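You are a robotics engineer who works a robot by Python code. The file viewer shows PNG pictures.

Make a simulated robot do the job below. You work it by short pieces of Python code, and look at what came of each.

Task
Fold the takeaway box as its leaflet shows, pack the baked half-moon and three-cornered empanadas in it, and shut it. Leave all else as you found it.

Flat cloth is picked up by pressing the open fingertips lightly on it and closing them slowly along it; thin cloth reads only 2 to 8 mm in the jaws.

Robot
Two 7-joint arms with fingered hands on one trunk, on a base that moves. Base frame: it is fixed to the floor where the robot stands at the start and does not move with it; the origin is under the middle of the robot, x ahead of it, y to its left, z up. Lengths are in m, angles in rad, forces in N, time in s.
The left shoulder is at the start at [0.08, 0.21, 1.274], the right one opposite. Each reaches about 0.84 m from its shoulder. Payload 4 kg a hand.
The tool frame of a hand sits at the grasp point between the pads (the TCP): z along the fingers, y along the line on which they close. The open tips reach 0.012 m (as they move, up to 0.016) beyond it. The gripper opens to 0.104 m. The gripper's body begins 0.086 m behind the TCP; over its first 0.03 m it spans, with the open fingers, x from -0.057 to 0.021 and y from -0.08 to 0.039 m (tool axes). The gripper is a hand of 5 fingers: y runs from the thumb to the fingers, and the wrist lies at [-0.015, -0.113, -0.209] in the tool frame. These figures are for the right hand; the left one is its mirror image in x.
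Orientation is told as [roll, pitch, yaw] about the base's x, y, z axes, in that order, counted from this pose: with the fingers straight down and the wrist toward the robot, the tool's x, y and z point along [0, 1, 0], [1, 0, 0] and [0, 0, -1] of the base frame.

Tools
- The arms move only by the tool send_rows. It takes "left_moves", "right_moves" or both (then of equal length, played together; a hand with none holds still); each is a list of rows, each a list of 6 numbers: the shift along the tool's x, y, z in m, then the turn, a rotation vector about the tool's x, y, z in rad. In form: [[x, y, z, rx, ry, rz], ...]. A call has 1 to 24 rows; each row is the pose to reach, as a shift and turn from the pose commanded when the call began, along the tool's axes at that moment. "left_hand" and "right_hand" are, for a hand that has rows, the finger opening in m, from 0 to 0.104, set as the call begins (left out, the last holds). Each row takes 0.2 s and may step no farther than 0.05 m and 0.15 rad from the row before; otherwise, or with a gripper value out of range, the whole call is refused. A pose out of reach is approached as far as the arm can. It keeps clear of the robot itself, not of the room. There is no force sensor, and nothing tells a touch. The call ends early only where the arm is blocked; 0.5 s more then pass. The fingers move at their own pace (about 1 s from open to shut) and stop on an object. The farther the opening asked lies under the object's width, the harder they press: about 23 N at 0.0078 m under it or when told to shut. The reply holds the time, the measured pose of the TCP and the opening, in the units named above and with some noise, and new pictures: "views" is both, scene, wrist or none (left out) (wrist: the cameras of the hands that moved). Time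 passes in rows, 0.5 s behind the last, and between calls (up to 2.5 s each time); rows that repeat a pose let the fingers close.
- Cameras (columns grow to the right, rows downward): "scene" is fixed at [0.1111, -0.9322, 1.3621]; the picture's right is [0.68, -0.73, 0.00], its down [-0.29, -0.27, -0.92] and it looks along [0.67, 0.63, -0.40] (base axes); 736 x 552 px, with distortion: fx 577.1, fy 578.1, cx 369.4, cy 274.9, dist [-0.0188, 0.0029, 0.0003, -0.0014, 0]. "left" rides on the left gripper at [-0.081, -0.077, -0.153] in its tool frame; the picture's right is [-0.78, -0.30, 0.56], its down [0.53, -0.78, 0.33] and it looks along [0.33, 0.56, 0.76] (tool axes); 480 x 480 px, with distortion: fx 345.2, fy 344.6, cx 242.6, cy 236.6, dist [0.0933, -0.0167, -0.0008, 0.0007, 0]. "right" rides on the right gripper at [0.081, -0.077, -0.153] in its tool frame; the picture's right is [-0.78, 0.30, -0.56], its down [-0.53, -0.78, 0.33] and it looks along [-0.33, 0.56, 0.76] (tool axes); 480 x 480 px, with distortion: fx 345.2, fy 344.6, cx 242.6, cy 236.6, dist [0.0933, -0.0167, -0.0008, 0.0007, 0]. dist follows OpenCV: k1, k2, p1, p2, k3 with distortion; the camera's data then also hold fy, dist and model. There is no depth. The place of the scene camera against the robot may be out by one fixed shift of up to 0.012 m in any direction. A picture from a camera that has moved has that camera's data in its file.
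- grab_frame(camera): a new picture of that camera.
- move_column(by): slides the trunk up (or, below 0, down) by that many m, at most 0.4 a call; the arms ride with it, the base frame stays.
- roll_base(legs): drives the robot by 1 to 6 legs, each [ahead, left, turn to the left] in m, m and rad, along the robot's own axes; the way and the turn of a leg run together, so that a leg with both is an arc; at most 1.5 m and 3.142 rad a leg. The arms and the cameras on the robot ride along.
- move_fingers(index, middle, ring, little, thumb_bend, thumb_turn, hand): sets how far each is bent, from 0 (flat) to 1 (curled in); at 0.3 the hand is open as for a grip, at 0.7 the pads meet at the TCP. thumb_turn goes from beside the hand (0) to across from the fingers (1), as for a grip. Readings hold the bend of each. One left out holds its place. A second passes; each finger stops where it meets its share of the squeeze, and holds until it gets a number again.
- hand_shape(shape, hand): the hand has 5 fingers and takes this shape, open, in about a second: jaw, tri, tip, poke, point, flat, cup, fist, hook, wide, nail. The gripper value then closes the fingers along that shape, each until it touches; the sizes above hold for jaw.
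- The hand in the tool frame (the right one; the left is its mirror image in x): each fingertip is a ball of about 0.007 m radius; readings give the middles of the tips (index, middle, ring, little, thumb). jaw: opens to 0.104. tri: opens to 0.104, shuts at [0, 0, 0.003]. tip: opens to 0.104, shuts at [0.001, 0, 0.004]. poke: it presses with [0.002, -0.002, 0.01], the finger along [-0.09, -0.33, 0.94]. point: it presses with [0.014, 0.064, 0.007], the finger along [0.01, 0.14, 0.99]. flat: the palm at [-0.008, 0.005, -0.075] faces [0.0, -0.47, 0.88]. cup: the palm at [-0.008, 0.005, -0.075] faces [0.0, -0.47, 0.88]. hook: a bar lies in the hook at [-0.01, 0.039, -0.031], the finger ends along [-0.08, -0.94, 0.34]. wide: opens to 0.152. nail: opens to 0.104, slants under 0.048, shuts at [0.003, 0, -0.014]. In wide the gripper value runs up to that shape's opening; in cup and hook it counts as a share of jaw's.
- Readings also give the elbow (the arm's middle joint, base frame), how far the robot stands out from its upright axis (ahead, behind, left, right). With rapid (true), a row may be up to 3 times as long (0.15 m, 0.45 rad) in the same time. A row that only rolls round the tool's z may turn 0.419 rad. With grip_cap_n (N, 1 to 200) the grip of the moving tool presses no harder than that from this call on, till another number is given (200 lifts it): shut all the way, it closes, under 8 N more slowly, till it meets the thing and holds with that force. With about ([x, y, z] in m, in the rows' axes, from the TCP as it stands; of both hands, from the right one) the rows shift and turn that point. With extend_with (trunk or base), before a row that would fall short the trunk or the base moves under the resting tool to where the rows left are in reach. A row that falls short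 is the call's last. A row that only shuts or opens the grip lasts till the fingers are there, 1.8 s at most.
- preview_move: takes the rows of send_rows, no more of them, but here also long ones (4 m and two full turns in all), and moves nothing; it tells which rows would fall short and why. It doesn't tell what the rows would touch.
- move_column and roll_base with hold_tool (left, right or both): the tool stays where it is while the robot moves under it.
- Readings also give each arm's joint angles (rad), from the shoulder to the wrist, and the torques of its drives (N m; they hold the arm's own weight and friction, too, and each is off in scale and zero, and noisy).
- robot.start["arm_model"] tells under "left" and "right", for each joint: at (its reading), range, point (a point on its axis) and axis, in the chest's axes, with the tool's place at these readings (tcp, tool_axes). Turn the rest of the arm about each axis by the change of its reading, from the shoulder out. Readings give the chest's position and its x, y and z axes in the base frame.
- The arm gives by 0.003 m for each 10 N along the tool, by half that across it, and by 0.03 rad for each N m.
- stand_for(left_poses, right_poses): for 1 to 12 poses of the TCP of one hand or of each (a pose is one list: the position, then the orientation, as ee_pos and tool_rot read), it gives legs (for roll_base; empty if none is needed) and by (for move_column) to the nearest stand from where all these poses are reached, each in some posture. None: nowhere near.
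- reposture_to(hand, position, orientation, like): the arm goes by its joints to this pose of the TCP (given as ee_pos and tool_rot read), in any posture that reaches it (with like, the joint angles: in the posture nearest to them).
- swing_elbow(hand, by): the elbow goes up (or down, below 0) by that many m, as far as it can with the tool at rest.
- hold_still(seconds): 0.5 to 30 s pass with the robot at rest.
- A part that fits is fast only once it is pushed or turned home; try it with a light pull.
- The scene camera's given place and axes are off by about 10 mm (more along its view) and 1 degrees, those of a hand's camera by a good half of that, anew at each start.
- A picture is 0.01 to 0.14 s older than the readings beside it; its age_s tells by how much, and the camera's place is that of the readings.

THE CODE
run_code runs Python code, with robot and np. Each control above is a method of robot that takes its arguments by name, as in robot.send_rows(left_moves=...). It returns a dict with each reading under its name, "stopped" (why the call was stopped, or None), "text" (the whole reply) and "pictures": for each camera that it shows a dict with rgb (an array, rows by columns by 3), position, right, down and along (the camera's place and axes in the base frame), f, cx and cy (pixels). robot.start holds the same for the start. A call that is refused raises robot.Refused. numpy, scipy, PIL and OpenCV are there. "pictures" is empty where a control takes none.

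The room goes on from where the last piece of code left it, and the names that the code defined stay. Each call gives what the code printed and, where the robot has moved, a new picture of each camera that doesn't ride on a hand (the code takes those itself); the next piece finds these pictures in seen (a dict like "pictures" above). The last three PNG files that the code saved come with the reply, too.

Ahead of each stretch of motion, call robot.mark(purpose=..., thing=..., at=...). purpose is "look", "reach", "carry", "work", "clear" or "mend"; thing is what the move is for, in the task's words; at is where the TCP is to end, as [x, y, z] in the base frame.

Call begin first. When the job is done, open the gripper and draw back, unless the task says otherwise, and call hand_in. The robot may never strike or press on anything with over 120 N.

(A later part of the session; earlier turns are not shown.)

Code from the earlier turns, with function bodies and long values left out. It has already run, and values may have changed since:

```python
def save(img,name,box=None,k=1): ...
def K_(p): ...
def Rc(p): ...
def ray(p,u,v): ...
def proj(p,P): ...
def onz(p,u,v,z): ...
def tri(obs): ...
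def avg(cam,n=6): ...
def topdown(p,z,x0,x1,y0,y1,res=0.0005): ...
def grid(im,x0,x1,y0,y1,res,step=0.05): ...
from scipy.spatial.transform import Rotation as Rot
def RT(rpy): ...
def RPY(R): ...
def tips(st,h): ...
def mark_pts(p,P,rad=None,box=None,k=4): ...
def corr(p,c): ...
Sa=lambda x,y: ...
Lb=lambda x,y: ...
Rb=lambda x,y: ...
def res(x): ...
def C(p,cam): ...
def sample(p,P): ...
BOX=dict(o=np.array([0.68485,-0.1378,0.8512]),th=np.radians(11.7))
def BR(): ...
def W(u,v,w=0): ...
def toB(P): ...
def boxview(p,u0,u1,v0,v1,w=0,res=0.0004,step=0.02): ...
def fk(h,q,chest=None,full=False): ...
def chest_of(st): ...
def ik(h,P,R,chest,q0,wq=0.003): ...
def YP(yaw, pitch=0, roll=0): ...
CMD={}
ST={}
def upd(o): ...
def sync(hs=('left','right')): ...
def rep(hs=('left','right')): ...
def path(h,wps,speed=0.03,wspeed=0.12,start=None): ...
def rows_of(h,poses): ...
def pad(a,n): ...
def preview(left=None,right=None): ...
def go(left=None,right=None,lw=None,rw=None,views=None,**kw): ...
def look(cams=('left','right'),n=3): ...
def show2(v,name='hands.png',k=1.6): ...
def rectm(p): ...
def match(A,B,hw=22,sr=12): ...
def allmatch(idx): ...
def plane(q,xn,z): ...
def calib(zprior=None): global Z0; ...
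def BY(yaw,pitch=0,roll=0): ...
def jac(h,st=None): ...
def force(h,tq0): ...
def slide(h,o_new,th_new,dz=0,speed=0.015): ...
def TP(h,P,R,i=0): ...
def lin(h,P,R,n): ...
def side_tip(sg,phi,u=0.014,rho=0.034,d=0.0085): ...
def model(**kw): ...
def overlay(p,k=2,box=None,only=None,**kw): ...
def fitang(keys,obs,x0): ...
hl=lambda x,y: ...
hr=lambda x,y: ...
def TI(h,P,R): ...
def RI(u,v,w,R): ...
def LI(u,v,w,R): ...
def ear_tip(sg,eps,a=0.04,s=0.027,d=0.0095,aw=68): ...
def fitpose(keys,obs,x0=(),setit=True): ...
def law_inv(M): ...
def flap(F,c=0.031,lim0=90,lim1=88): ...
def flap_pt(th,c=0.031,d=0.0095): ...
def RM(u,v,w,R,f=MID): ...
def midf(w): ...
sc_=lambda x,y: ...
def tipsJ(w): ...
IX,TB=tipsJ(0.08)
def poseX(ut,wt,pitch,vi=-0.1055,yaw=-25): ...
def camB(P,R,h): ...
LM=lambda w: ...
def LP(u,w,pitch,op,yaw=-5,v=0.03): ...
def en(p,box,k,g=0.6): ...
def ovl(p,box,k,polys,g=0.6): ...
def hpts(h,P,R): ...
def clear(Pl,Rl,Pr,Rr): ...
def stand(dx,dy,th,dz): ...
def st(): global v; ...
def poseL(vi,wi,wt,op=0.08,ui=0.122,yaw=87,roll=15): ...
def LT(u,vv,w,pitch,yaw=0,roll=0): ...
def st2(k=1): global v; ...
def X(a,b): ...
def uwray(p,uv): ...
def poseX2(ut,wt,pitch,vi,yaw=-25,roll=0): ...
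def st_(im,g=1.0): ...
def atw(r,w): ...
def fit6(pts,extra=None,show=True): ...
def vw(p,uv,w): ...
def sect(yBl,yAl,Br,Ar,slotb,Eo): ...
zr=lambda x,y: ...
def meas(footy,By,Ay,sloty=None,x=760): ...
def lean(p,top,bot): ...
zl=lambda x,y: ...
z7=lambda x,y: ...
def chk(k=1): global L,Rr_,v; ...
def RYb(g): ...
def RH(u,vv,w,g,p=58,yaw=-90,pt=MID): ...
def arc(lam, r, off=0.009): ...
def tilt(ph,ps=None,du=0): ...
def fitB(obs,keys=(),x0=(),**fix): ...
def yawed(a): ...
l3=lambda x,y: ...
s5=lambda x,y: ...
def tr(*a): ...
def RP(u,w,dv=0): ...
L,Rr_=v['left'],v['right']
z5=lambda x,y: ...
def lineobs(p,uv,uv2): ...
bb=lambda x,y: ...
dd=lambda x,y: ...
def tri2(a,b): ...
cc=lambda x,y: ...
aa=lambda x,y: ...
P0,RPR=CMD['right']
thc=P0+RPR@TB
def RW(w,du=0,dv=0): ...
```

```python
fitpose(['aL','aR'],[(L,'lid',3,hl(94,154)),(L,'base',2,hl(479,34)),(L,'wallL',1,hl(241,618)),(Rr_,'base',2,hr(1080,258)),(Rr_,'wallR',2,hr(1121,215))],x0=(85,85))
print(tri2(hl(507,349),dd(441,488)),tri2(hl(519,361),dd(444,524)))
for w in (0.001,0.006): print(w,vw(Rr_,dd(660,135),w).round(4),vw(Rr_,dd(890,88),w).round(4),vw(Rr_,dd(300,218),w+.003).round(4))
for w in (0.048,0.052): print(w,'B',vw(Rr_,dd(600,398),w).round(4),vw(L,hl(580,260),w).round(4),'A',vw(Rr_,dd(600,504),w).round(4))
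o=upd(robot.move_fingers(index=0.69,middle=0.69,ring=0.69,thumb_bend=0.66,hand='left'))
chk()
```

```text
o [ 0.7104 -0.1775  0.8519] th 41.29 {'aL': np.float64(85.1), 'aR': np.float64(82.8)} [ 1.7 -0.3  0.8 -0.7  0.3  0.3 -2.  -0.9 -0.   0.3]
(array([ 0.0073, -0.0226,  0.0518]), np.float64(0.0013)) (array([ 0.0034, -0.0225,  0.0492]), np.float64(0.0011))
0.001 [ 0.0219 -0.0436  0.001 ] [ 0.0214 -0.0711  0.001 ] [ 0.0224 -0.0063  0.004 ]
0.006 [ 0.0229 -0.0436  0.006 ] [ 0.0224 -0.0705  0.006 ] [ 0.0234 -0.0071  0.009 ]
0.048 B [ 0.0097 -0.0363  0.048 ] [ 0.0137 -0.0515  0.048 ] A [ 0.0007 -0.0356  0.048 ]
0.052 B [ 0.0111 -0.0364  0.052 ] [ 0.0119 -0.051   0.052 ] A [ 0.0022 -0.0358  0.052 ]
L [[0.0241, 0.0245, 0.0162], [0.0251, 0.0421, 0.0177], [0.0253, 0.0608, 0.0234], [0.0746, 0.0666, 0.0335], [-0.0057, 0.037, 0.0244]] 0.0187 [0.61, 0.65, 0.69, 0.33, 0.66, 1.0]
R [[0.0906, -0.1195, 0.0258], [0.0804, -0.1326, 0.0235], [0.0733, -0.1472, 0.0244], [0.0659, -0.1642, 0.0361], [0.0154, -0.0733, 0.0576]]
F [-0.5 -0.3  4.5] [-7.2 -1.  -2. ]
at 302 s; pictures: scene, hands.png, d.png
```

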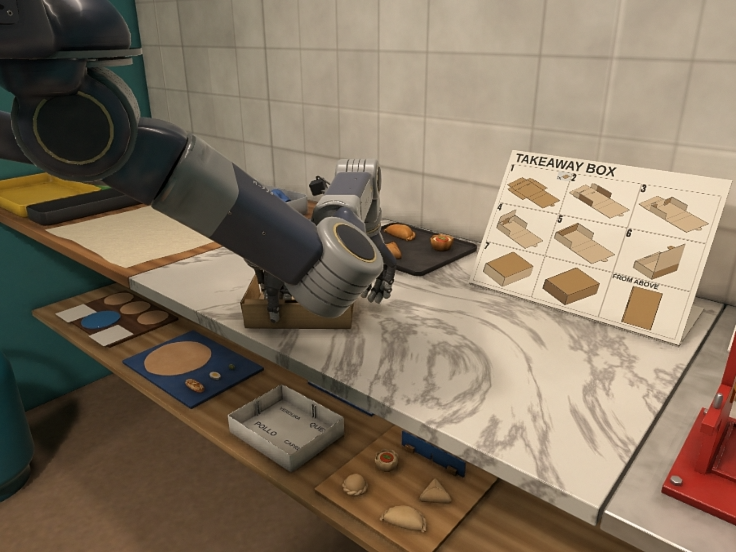

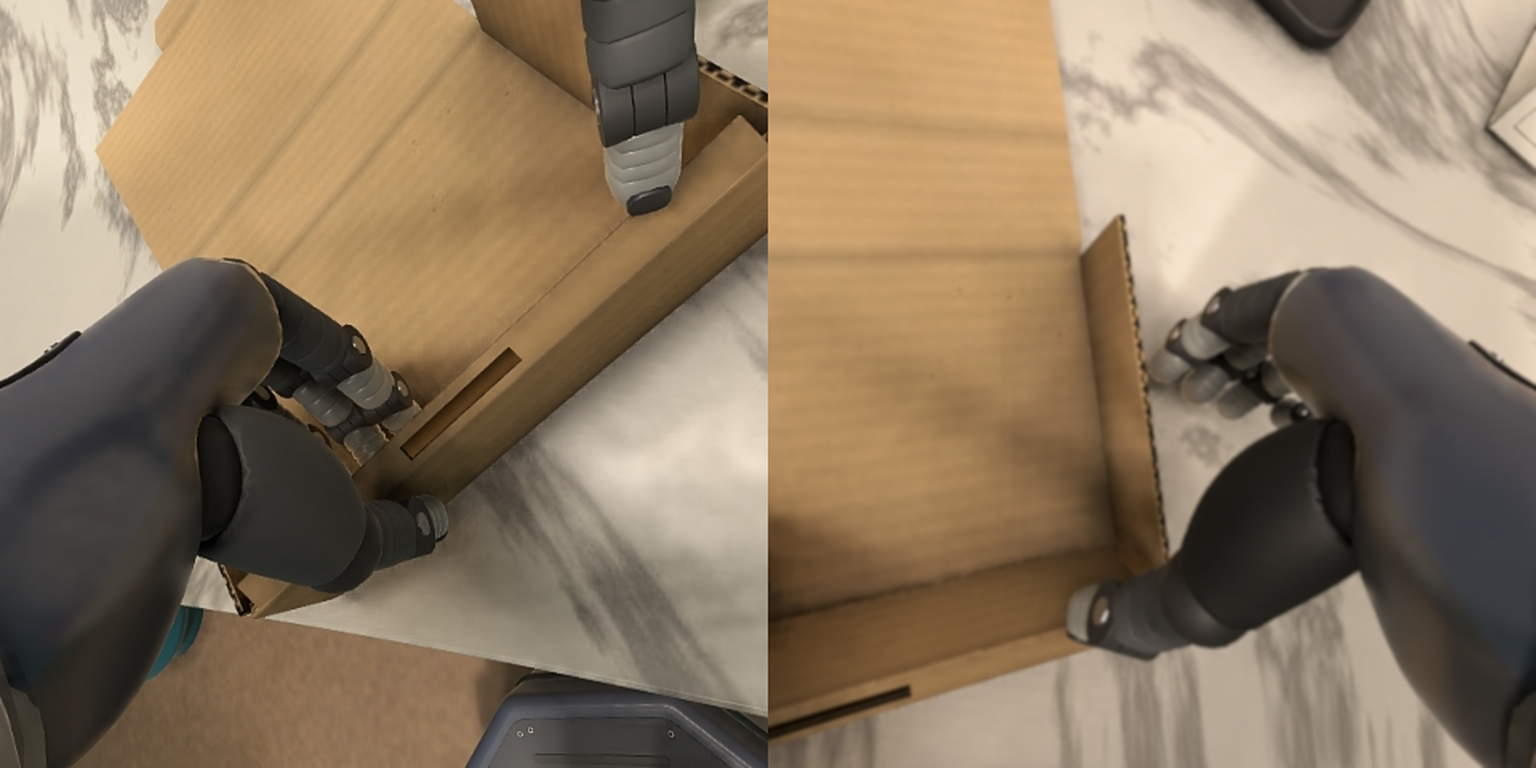

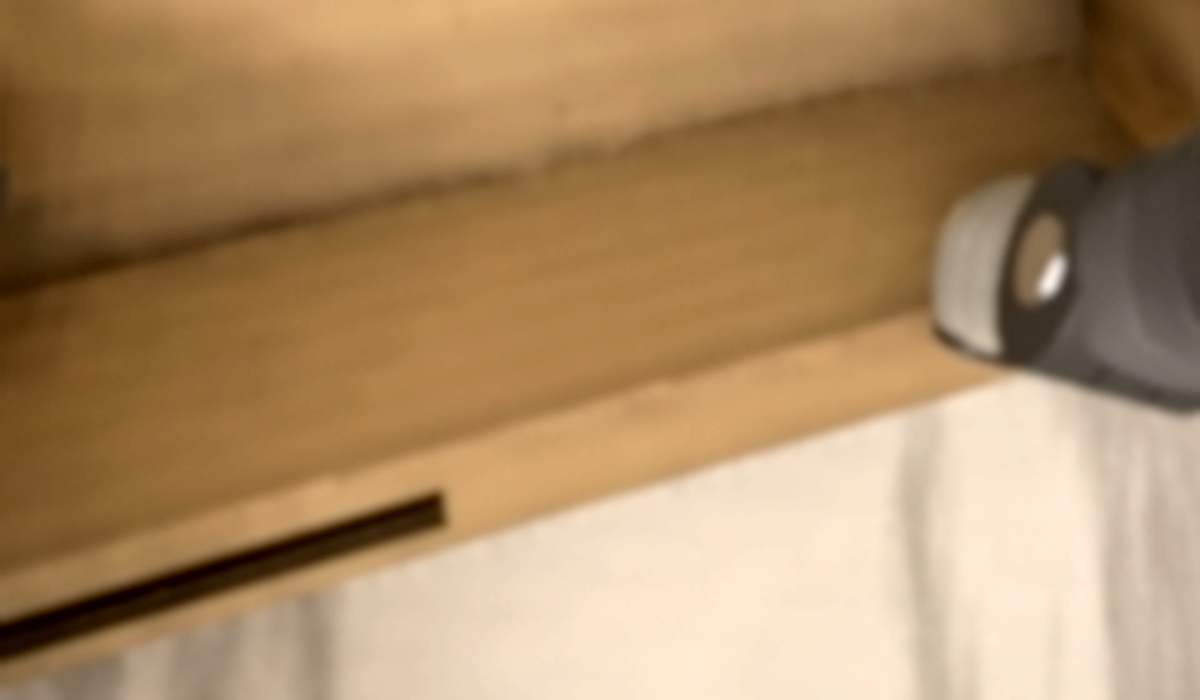

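```python
P0,Rl=CMD['left'];tl=np.array(ST['left_fingertips'][4]);thl=P0+Rl@tl
print(toB(thl),RPY(Rl) if 'RPY' in globals() else '')
ax=BR()[:,1]
def pitchL(deg,dP=(0,0,0)):
    R=Rot.from_rotvec(-np.radians(deg)*ax).as_matrix()@Rl
    return thl+BR()@np.array(dP)-R@tl,R
Pq,Rq=pitchL(5);print(toB(Pq+Rq@np.array(ST['left_fingertips'][1]))-toB(P0+Rl@np.array(ST['left_fingertips'][1])))
print(preview('left',[pitchL(2.5),pitchL(5)]) if False else '')
robot.mark(purpose='mend',thing='inner front wall of the takeaway box',at=Pq.tolist())
go(left=[pitchL(2.5),pitchL(5)],grip_cap_n=200)
o=upd(robot.move_fingers(index=0.70,middle=0.70,ring=0.72,thumb_bend=0.66,hand='left'))
chk();rep()
```

```text
[-0.0008  0.0375  0.0238] [0.     0.1745 0.5441]
[ 0.0005 -0.      0.0027]

L [[0.0221, 0.0261, 0.0212], [0.0221, 0.0434, 0.0216], [0.0202, 0.0583, 0.0311], [0.0754, 0.0652, 0.0404], [-0.0053, 0.0378, 0.0249]] 0.0151 [0.65, 0.69, 0.72, 0.33, 0.66, 1.0]
R [[0.0904, -0.1189, 0.0254], [0.0803, -0.132, 0.0231], [0.0732, -0.1466, 0.024], [0.0659, -0.1636, 0.0357], [0.015, -0.0723, 0.0584]]
F [-2.2 -1.3  3.7] [-4.6 -2.2 -7.5]
left pos [ 0.6986 -0.1441  0.8787] box [0.0132 0.0329 0.0268] err mm [-1.2 -3.5  0.8] rot err [-0.004  0.    -0.003] w 0.0151 
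   bend [0.65, 0.69, 0.72, 0.33, 0.66, 1.0] q [-0.325, 1.19, -1.649, 1.058, 0.714, -1.436, 1.805] tq [0.96, 14.53, 3.91, 0.86, -0.84, -0.64, 0.01]
right pos [ 0.8149 -0.2177  0.8963] box [ 0.052  -0.0991  0.0444] err mm [-0.6  1.1  1.1] rot err [0.001 0.004 0.005] w 0.0809 
   bend [0.39, 0.39, 0.39, 0.4, 0.38, 0.99] q [0.785, 0.956, -1.241, 1.25, 0.84, -1.323, 0.581] tq [-0.88, 11.33, 3.8, 2.85, -0.35, 0.91, -0.08]
at 304 s; pictures: scene, hands.png, d.png
```

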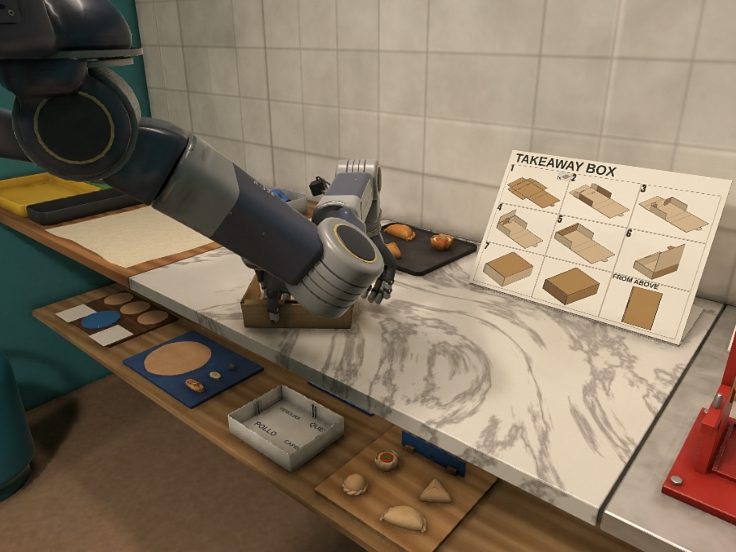

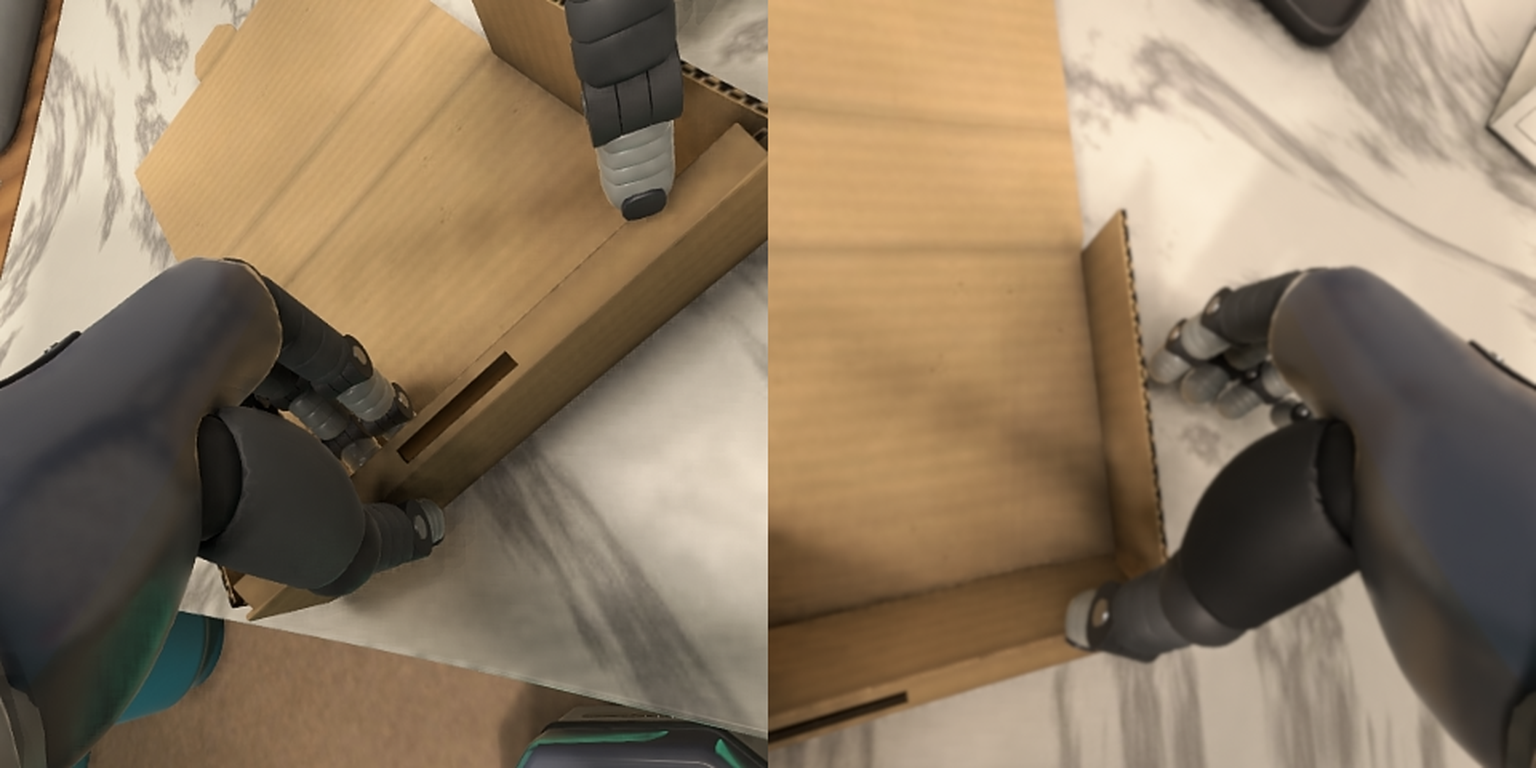

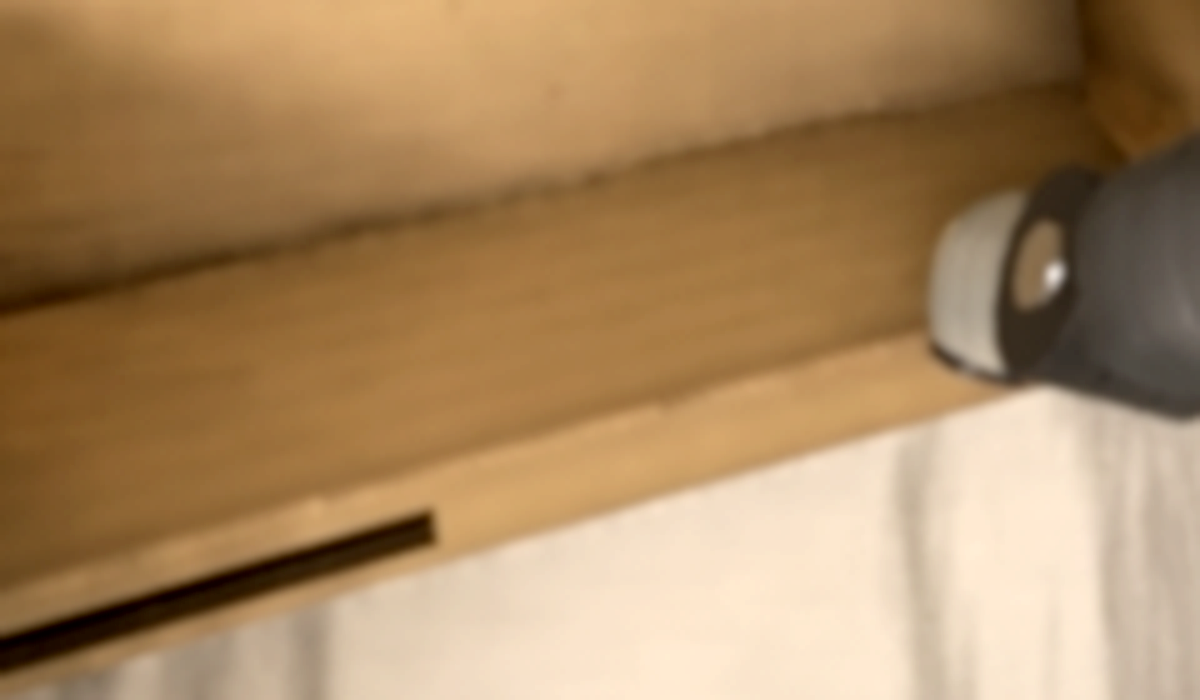

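```python
fitpose(['aL','aR'],[(L,'lid',3,hl(135,174)),(L,'base',2,hl(494,54)),(L,'wallL',1,hl(233,607)),(Rr_,'base',2,hr(1083,251)),(Rr_,'wallR',2,hr(1122,209))],x0=(85,85))
print(tri2(hl(507,352),dd(433,511)),tri2(hl(518,364),dd(437,544)))
for w in (0.001,0.006): print(w,vw(Rr_,dd(660,160),w).round(4),vw(Rr_,dd(890,115),w).round(4),vw(Rr_,dd(300,245),w+.003).round(4))
for w in (0.048,0.052): print(w,'B',vw(Rr_,dd(600,420),w).round(4),vw(L,hl(580,263),w).round(4),'A',vw(Rr_,dd(600,519),w).round(4))
print('front foot',vw(L,hl(560,412),0).round(4),vw(L,hl(720,278),0).round(4))
print(toB(tips(ST,'left')).round(4),toB(tips(ST,'right')).round(4))
save(st_(en(L,(280,0,480,200),5,0.7)),'a.png');save(st_(en(L,(120,200,350,410),5,0.7)),'c.png')
```

```text
o [ 0.7113 -0.1754  0.8519] th 40.76 {'aL': np.float64(85.0), 'aR': np.float64(84.5)} [ 1.  -0.6 -0.3 -1.4  0.4  0.4 -1.6  0.1 -0.   0.2]
(array([ 0.003 , -0.0221,  0.0519]), np.float64(0.0003)) (array([-0.0007, -0.0219,  0.0494]), np.float64(0.0003))
0.001 [ 0.0163 -0.0429  0.001 ] [ 0.0157 -0.0703  0.001 ] [ 0.0165 -0.0058  0.004 ]
0.006 [ 0.0174 -0.0429  0.006 ] [ 0.0169 -0.0697  0.006 ] [ 0.0176 -0.0066  0.009 ]
0.048 B [ 0.0052 -0.0358  0.048 ] [ 0.0103 -0.0513  0.048 ] A [-0.0032 -0.0352  0.048 ]
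0.052 B [ 0.0066 -0.0359  0.052 ] [ 0.008  -0.0508  0.052 ] A [-0.0016 -0.0353  0.052 ]
front foot [-0.001  -0.0172  0.    ] [-0.0001 -0.0799  0.    ]
[[ 0.0198  0.0252  0.0212]
 [ 0.0197  0.0425  0.0216]
 [ 0.0176  0.0574  0.0311]
 [ 0.0727  0.0648  0.0404]
 [-0.0077  0.0367  0.0249]] [[ 0.0894 -0.1191  0.0254]
 [ 0.0794 -0.1323  0.0231]
 [ 0.0725 -0.1469  0.024 ]
 [ 0.0653 -0.164   0.0357]
 [ 0.0136 -0.0732  0.0584]]
at 304 s; pictures: a.png, c.png
```

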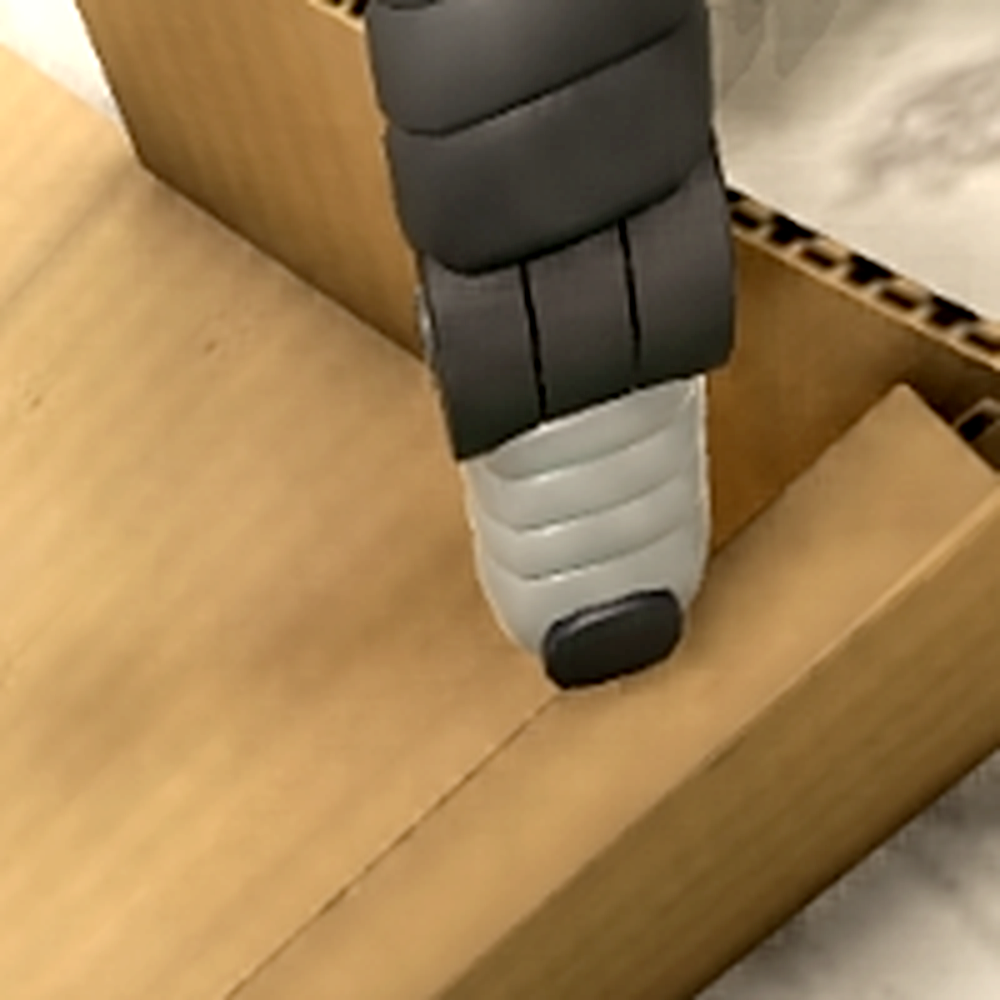

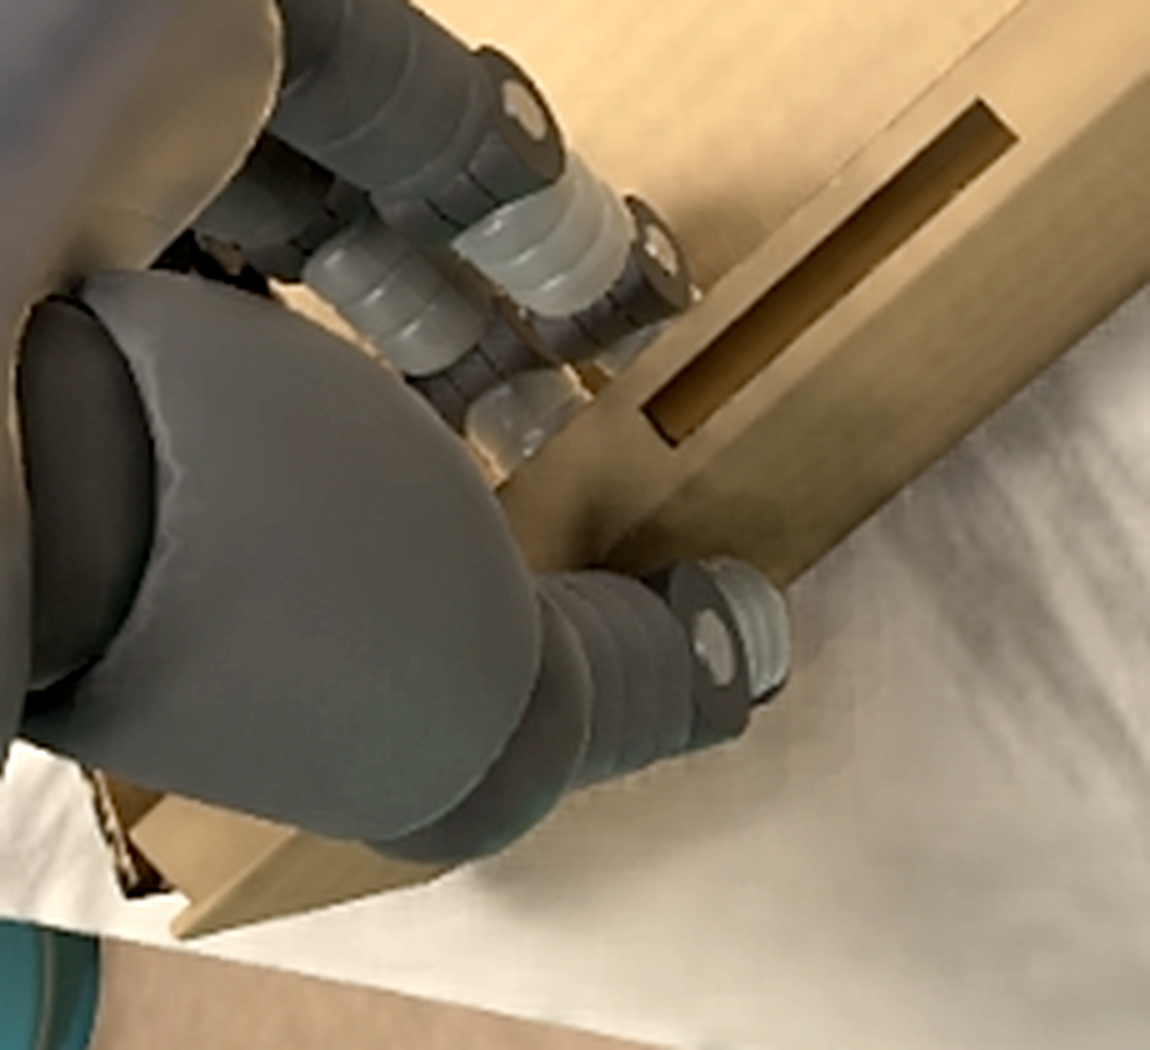

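```python
robot.mark(purpose='work',thing='inner front wall of the takeaway box',at=RW(0.051,-0.002)[0].tolist())
go(left=[pitchL(3,(0,0,-0.001)),pitchL(1,(0,0,-0.002)),pitchL(-1,(0,0,-0.003))],right=[RW(0.056,-0.001),RW(0.0535,-0.002),RW(0.051,-0.002)])
chk()
```

```text
L [[0.0181, 0.0255, 0.0177], [0.0183, 0.045, 0.0185], [0.0188, 0.0579, 0.026], [0.0734, 0.0648, 0.0312], [-0.0081, 0.0366, 0.0238]] 0.0142 [0.66, 0.7, 0.72, 0.33, 0.64, 1.0]
R [[0.0882, -0.1212, 0.0253], [0.0781, -0.1343, 0.0231], [0.0712, -0.149, 0.0239], [0.0641, -0.1661, 0.0355], [0.0112, -0.074, 0.059]]
F [ 2.5 -0.3 11.5] [-7.  -4.2 -1.2]
at 305 s; pictures: scene, hands.png, d.png
```

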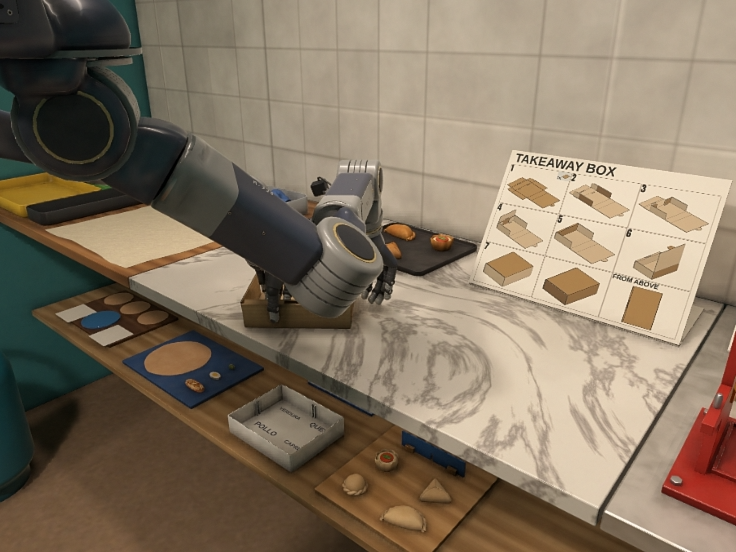

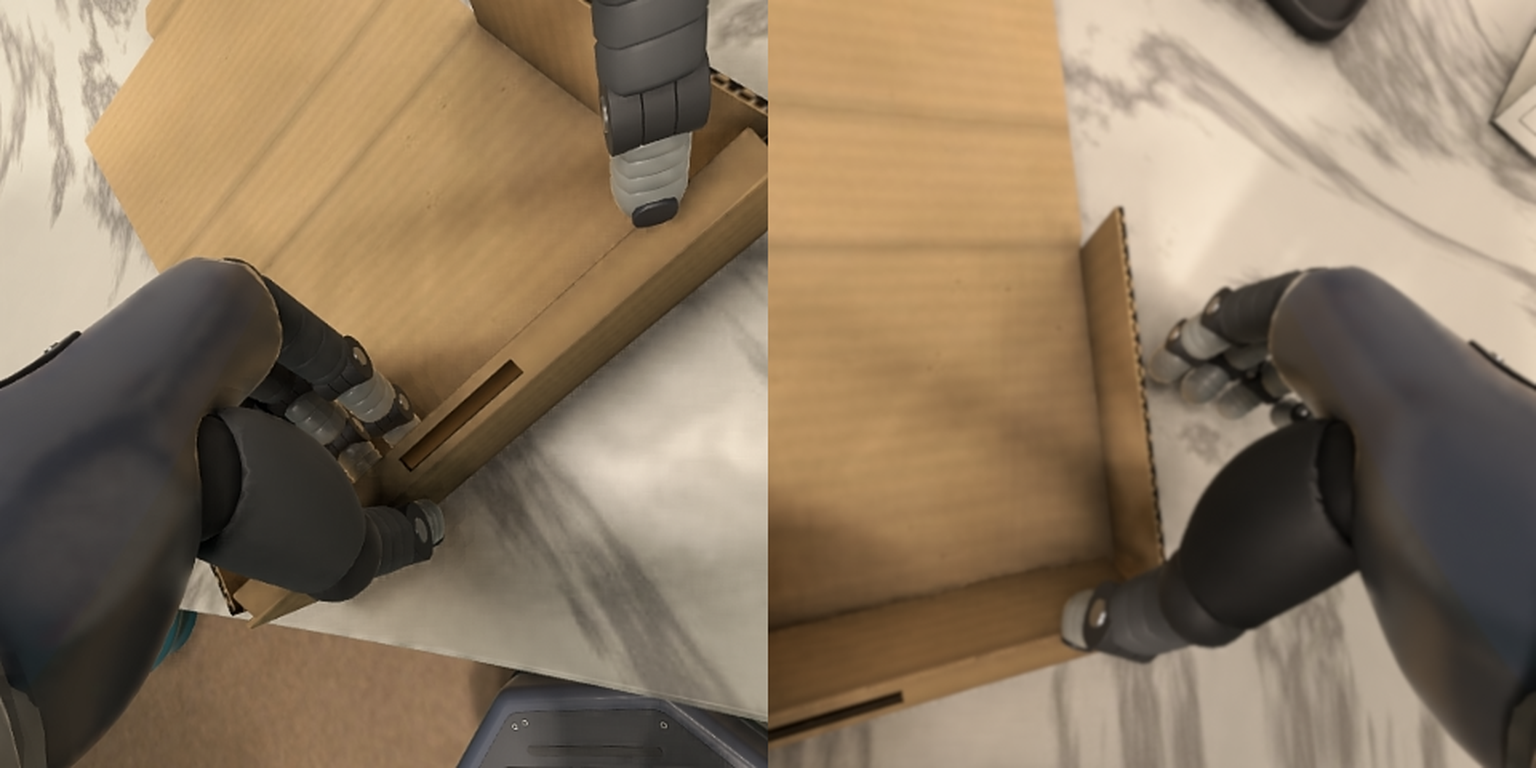

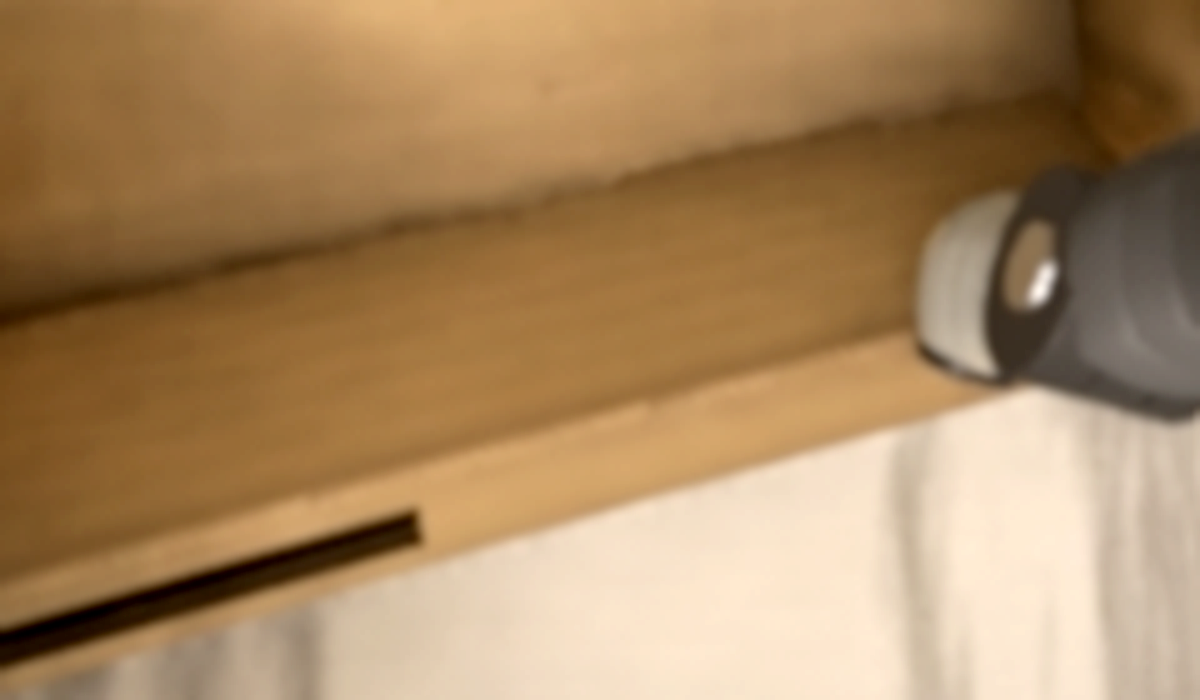

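```python
robot.mark(purpose='work',thing='inner front wall of the takeaway box',at=RW(0.049,0.003)[0].tolist())
go(right=[RW(0.0505,-0.0003),RW(0.0497,0.0014),RW(0.049,0.003)])
chk()
```

```text
L [[0.0195, 0.0242, 0.0167], [0.0186, 0.045, 0.0189], [0.0189, 0.0581, 0.0261], [0.0734, 0.065, 0.0313], [-0.0066, 0.0374, 0.0227]] 0.0141 [0.65, 0.7, 0.72, 0.33, 0.65, 1.0]
R [[0.0925, -0.1194, 0.0227], [0.0824, -0.1326, 0.0204], [0.0755, -0.1472, 0.0212], [0.0684, -0.1644, 0.0328], [0.0128, -0.072, 0.0594]]
F [-2.6 -2.  12. ] [-6.3 -3.6 -0.9]
at 306 s; pictures: scene, hands.png, d.png
```

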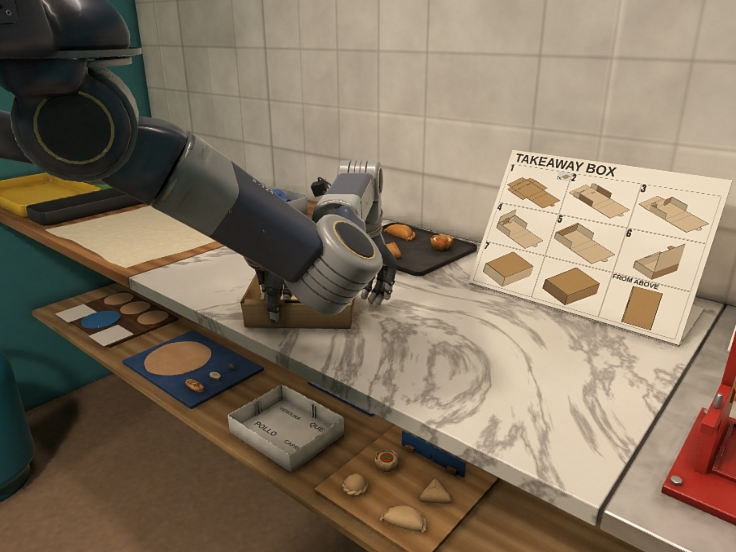

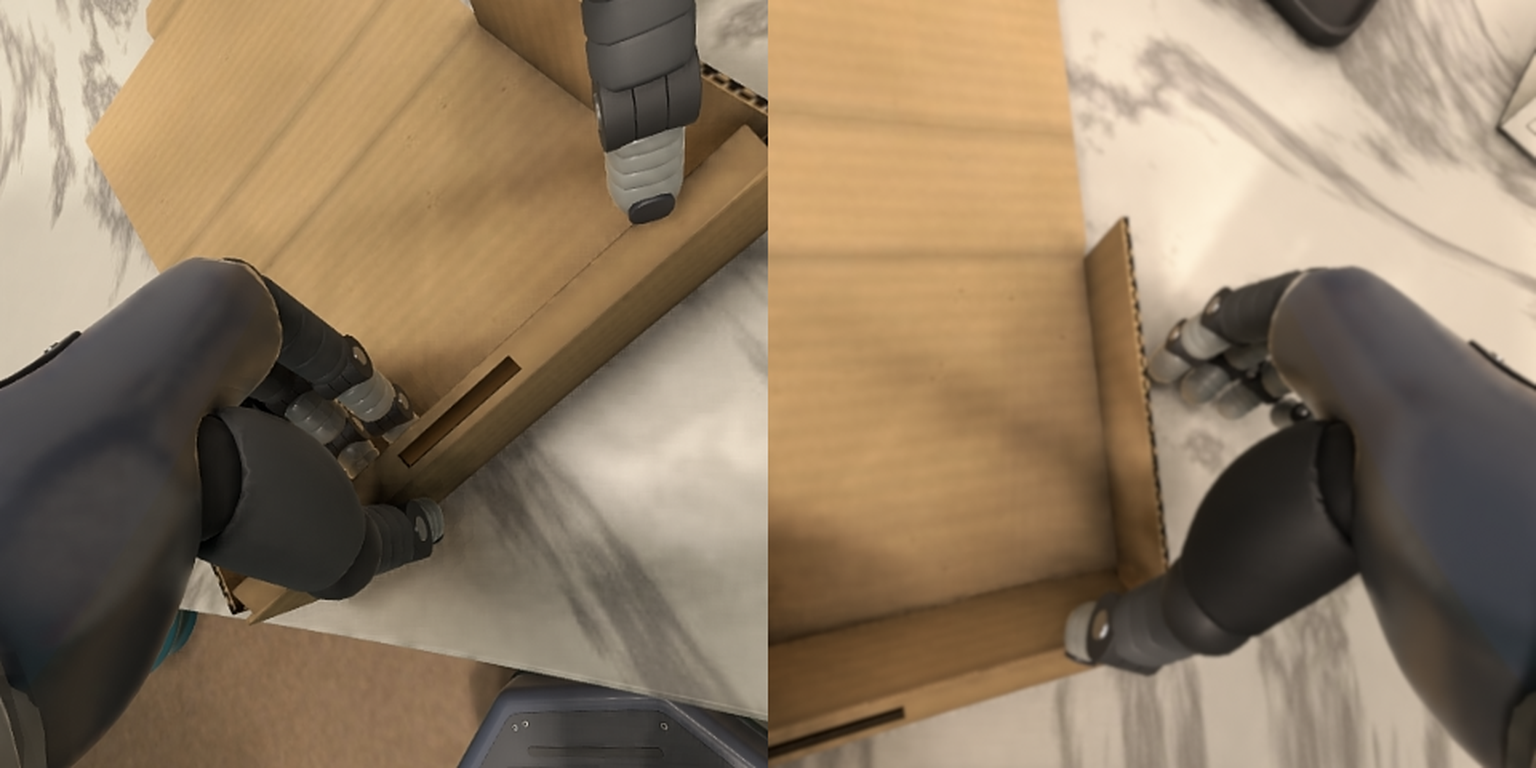

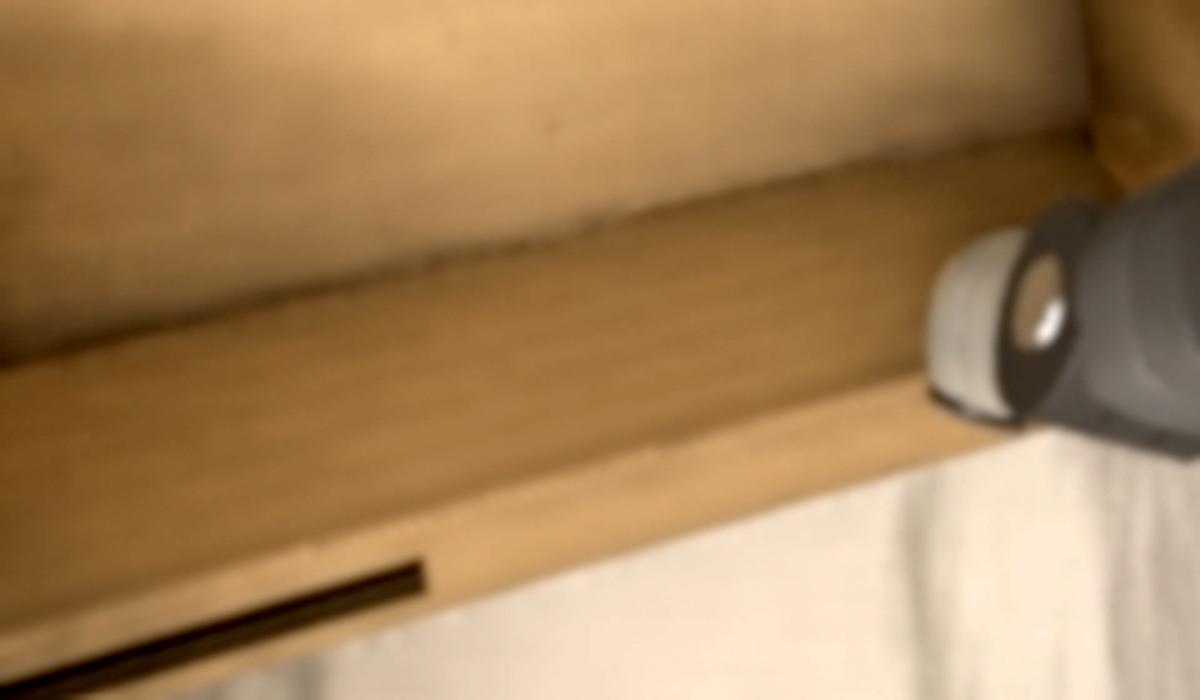

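```python
fitpose(['aL','aR'],[(L,'lid',3,hl(86,146)),(L,'base',2,hl(479,24)),(L,'wallL',1,hl(232,614)),(Rr_,'base',2,hr(1086,257)),(Rr_,'wallR',2,hr(1126,216))],x0=(85,85))
print(tri2(hl(510,356),dd(422,560)),tri2(hl(522,368),dd(426,592)))
for w in (0.001,0.006): print(w,vw(Rr_,dd(660,211),w).round(4),vw(Rr_,dd(860,166),w).round(4),vw(Rr_,dd(300,295),w+.003).round(4))
for w in (0.048,0.052): print(w,'B',vw(Rr_,dd(600,465),w).round(4),vw(L,hl(580,270),w).round(4),'A',vw(Rr_,dd(600,565),w).round(4))
print(toB(tips(ST,'left')).round(4),toB(tips(ST,'right')).round(4));rep()
save(st_(en(L,(280,0,480,200),5,0.7)),'a.png');save(st_(en(L,(120,200,350,410),5,0.7)),'c.png')
```

```text
o [ 0.7122 -0.1769  0.8519] th 41.05 {'aL': np.float64(83.8), 'aR': np.float64(84.5)} [ 0.8 -1.9 -1.1 -1.   1.   1.  -1.4 -0.2 -0.   0.3]
(array([ 0.0038, -0.0208,  0.0511]), np.float64(0.0005)) (array([-0.    , -0.0207,  0.0482]), np.float64(0.0007))
0.001 [ 0.0147 -0.0415  0.001 ] [ 0.0145 -0.0648  0.001 ] [ 0.0156 -0.0048  0.004 ]
0.006 [ 0.016  -0.0415  0.006 ] [ 0.0158 -0.0643  0.006 ] [ 0.0169 -0.0056  0.009 ]
0.048 B [ 0.0061 -0.0348  0.048 ] [ 0.0099 -0.0491  0.048 ] A [-0.0022 -0.0342  0.048 ]
0.052 B [ 0.0076 -0.035   0.052 ] [ 0.0082 -0.0486  0.052 ] A [-0.0005 -0.0344  0.052 ]
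[[ 0.0199  0.0259  0.0167]
 [ 0.0192  0.0467  0.0189]
 [ 0.0195  0.0597  0.0261]
 [ 0.0741  0.0664  0.0313]
 [-0.006   0.0391  0.0227]] [[ 0.0923 -0.1181  0.0227]
 [ 0.0821 -0.1312  0.0204]
 [ 0.0751 -0.1459  0.0212]
 [ 0.0679 -0.163   0.0328]
 [ 0.0128 -0.0704  0.0594]]
left pos [ 0.6983 -0.1442  0.8758] box [0.011  0.0338 0.0239] err mm [-1.6 -3.7  2.7] rot err [ 0.    -0.002 -0.002] w 0.0141 
   bend [0.65, 0.7, 0.72, 0.33, 0.65, 1.0] q [-0.293, 1.182, -1.597, 1.03, 0.782, -1.395, 1.723] tq [1.59, 12.09, 2.59, -0.65, -0.75, -0.65, -0.09]
right pos [ 0.8176 -0.2159  0.894 ] box [ 0.0539 -0.0986  0.0421] err mm [-0.1  1.   6.8] rot err [0.002 0.014 0.004] w 0.08 
   bend [0.39, 0.39, 0.39, 0.4, 0.39, 0.99] q [0.757, 0.962, -1.229, 1.204, 0.85, -1.316, 0.567] tq [-1.19, 8.42, 1.42, 1.3, -0.49, 0.69, -0.16]
at 306 s; pictures: a.png, c.png
```

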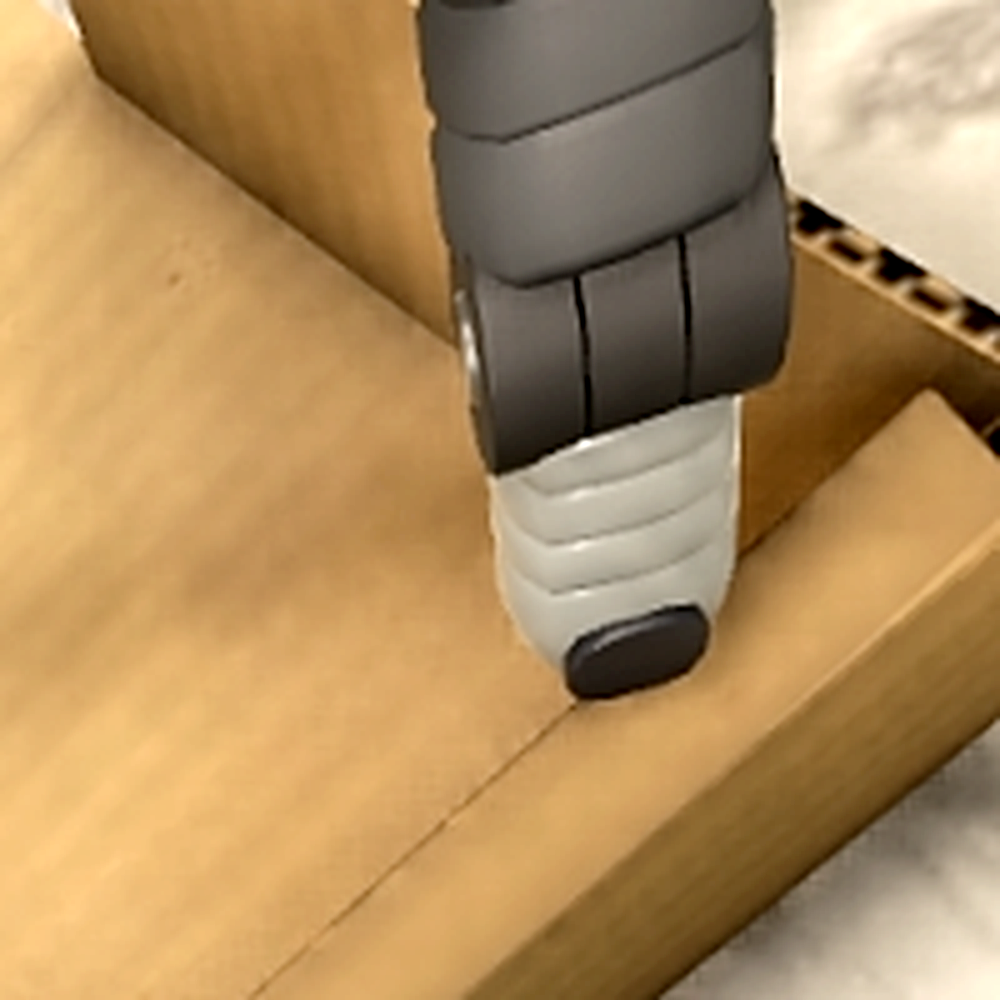

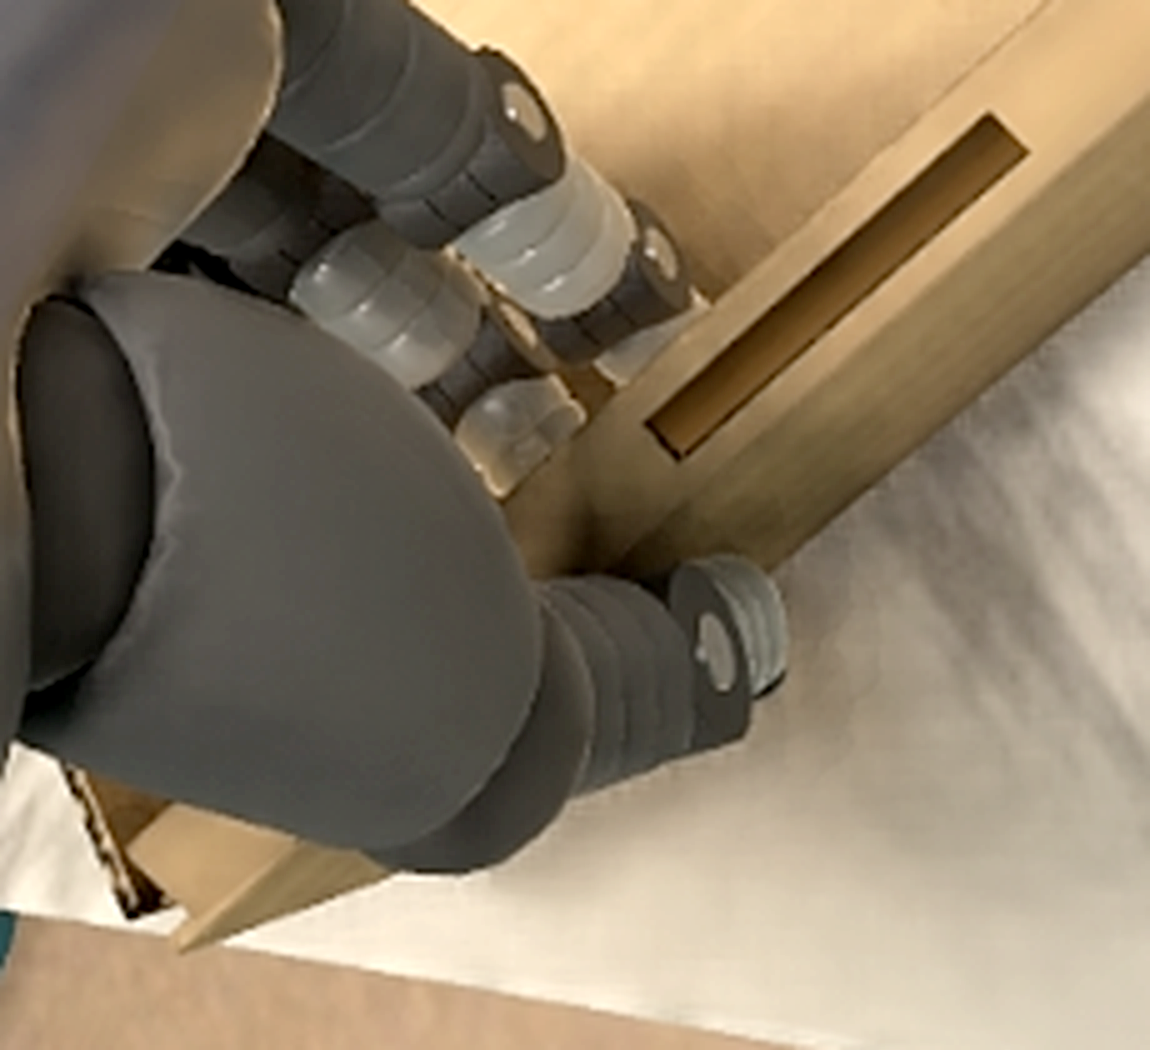

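```python
R_old=RPR
def RW2(w,du,yaw):
    R=Rot.from_euler('z',yaw,degrees=True).as_matrix()@R_old
    return (np.array([thc[0],thc[1],BOX['o'][2]+w])+BR()@np.array([du,0,0])-R@TB,R)
robot.mark(purpose='work',thing='inner front wall of the takeaway box',at=RW2(0.045,0.003,7.5)[0].tolist())
go(right=[RW2(0.0485,0.003,2.5),RW2(0.048,0.003,5),RW2(0.047,0.003,7.5),RW2(0.045,0.003,7.5)])
RPR=CMD['right'][1]
chk()
```

```text
L [[0.0198, 0.026, 0.0167], [0.0191, 0.0467, 0.0189], [0.0194, 0.0598, 0.0261], [0.074, 0.0664, 0.0313], [-0.0061, 0.0392, 0.0227]] 0.0141 [0.65, 0.7, 0.72, 0.33, 0.65, 1.0]
R [[0.0985, -0.1078, 0.0224], [0.0902, -0.1221, 0.0201], [0.0853, -0.1376, 0.0209], [0.0805, -0.1555, 0.0324], [0.0139, -0.0705, 0.0578]]
F [-2.8 -2.7 16.8] [-6.  -3.9 -1.8]
at 307 s; pictures: scene, hands.png, d.png
```

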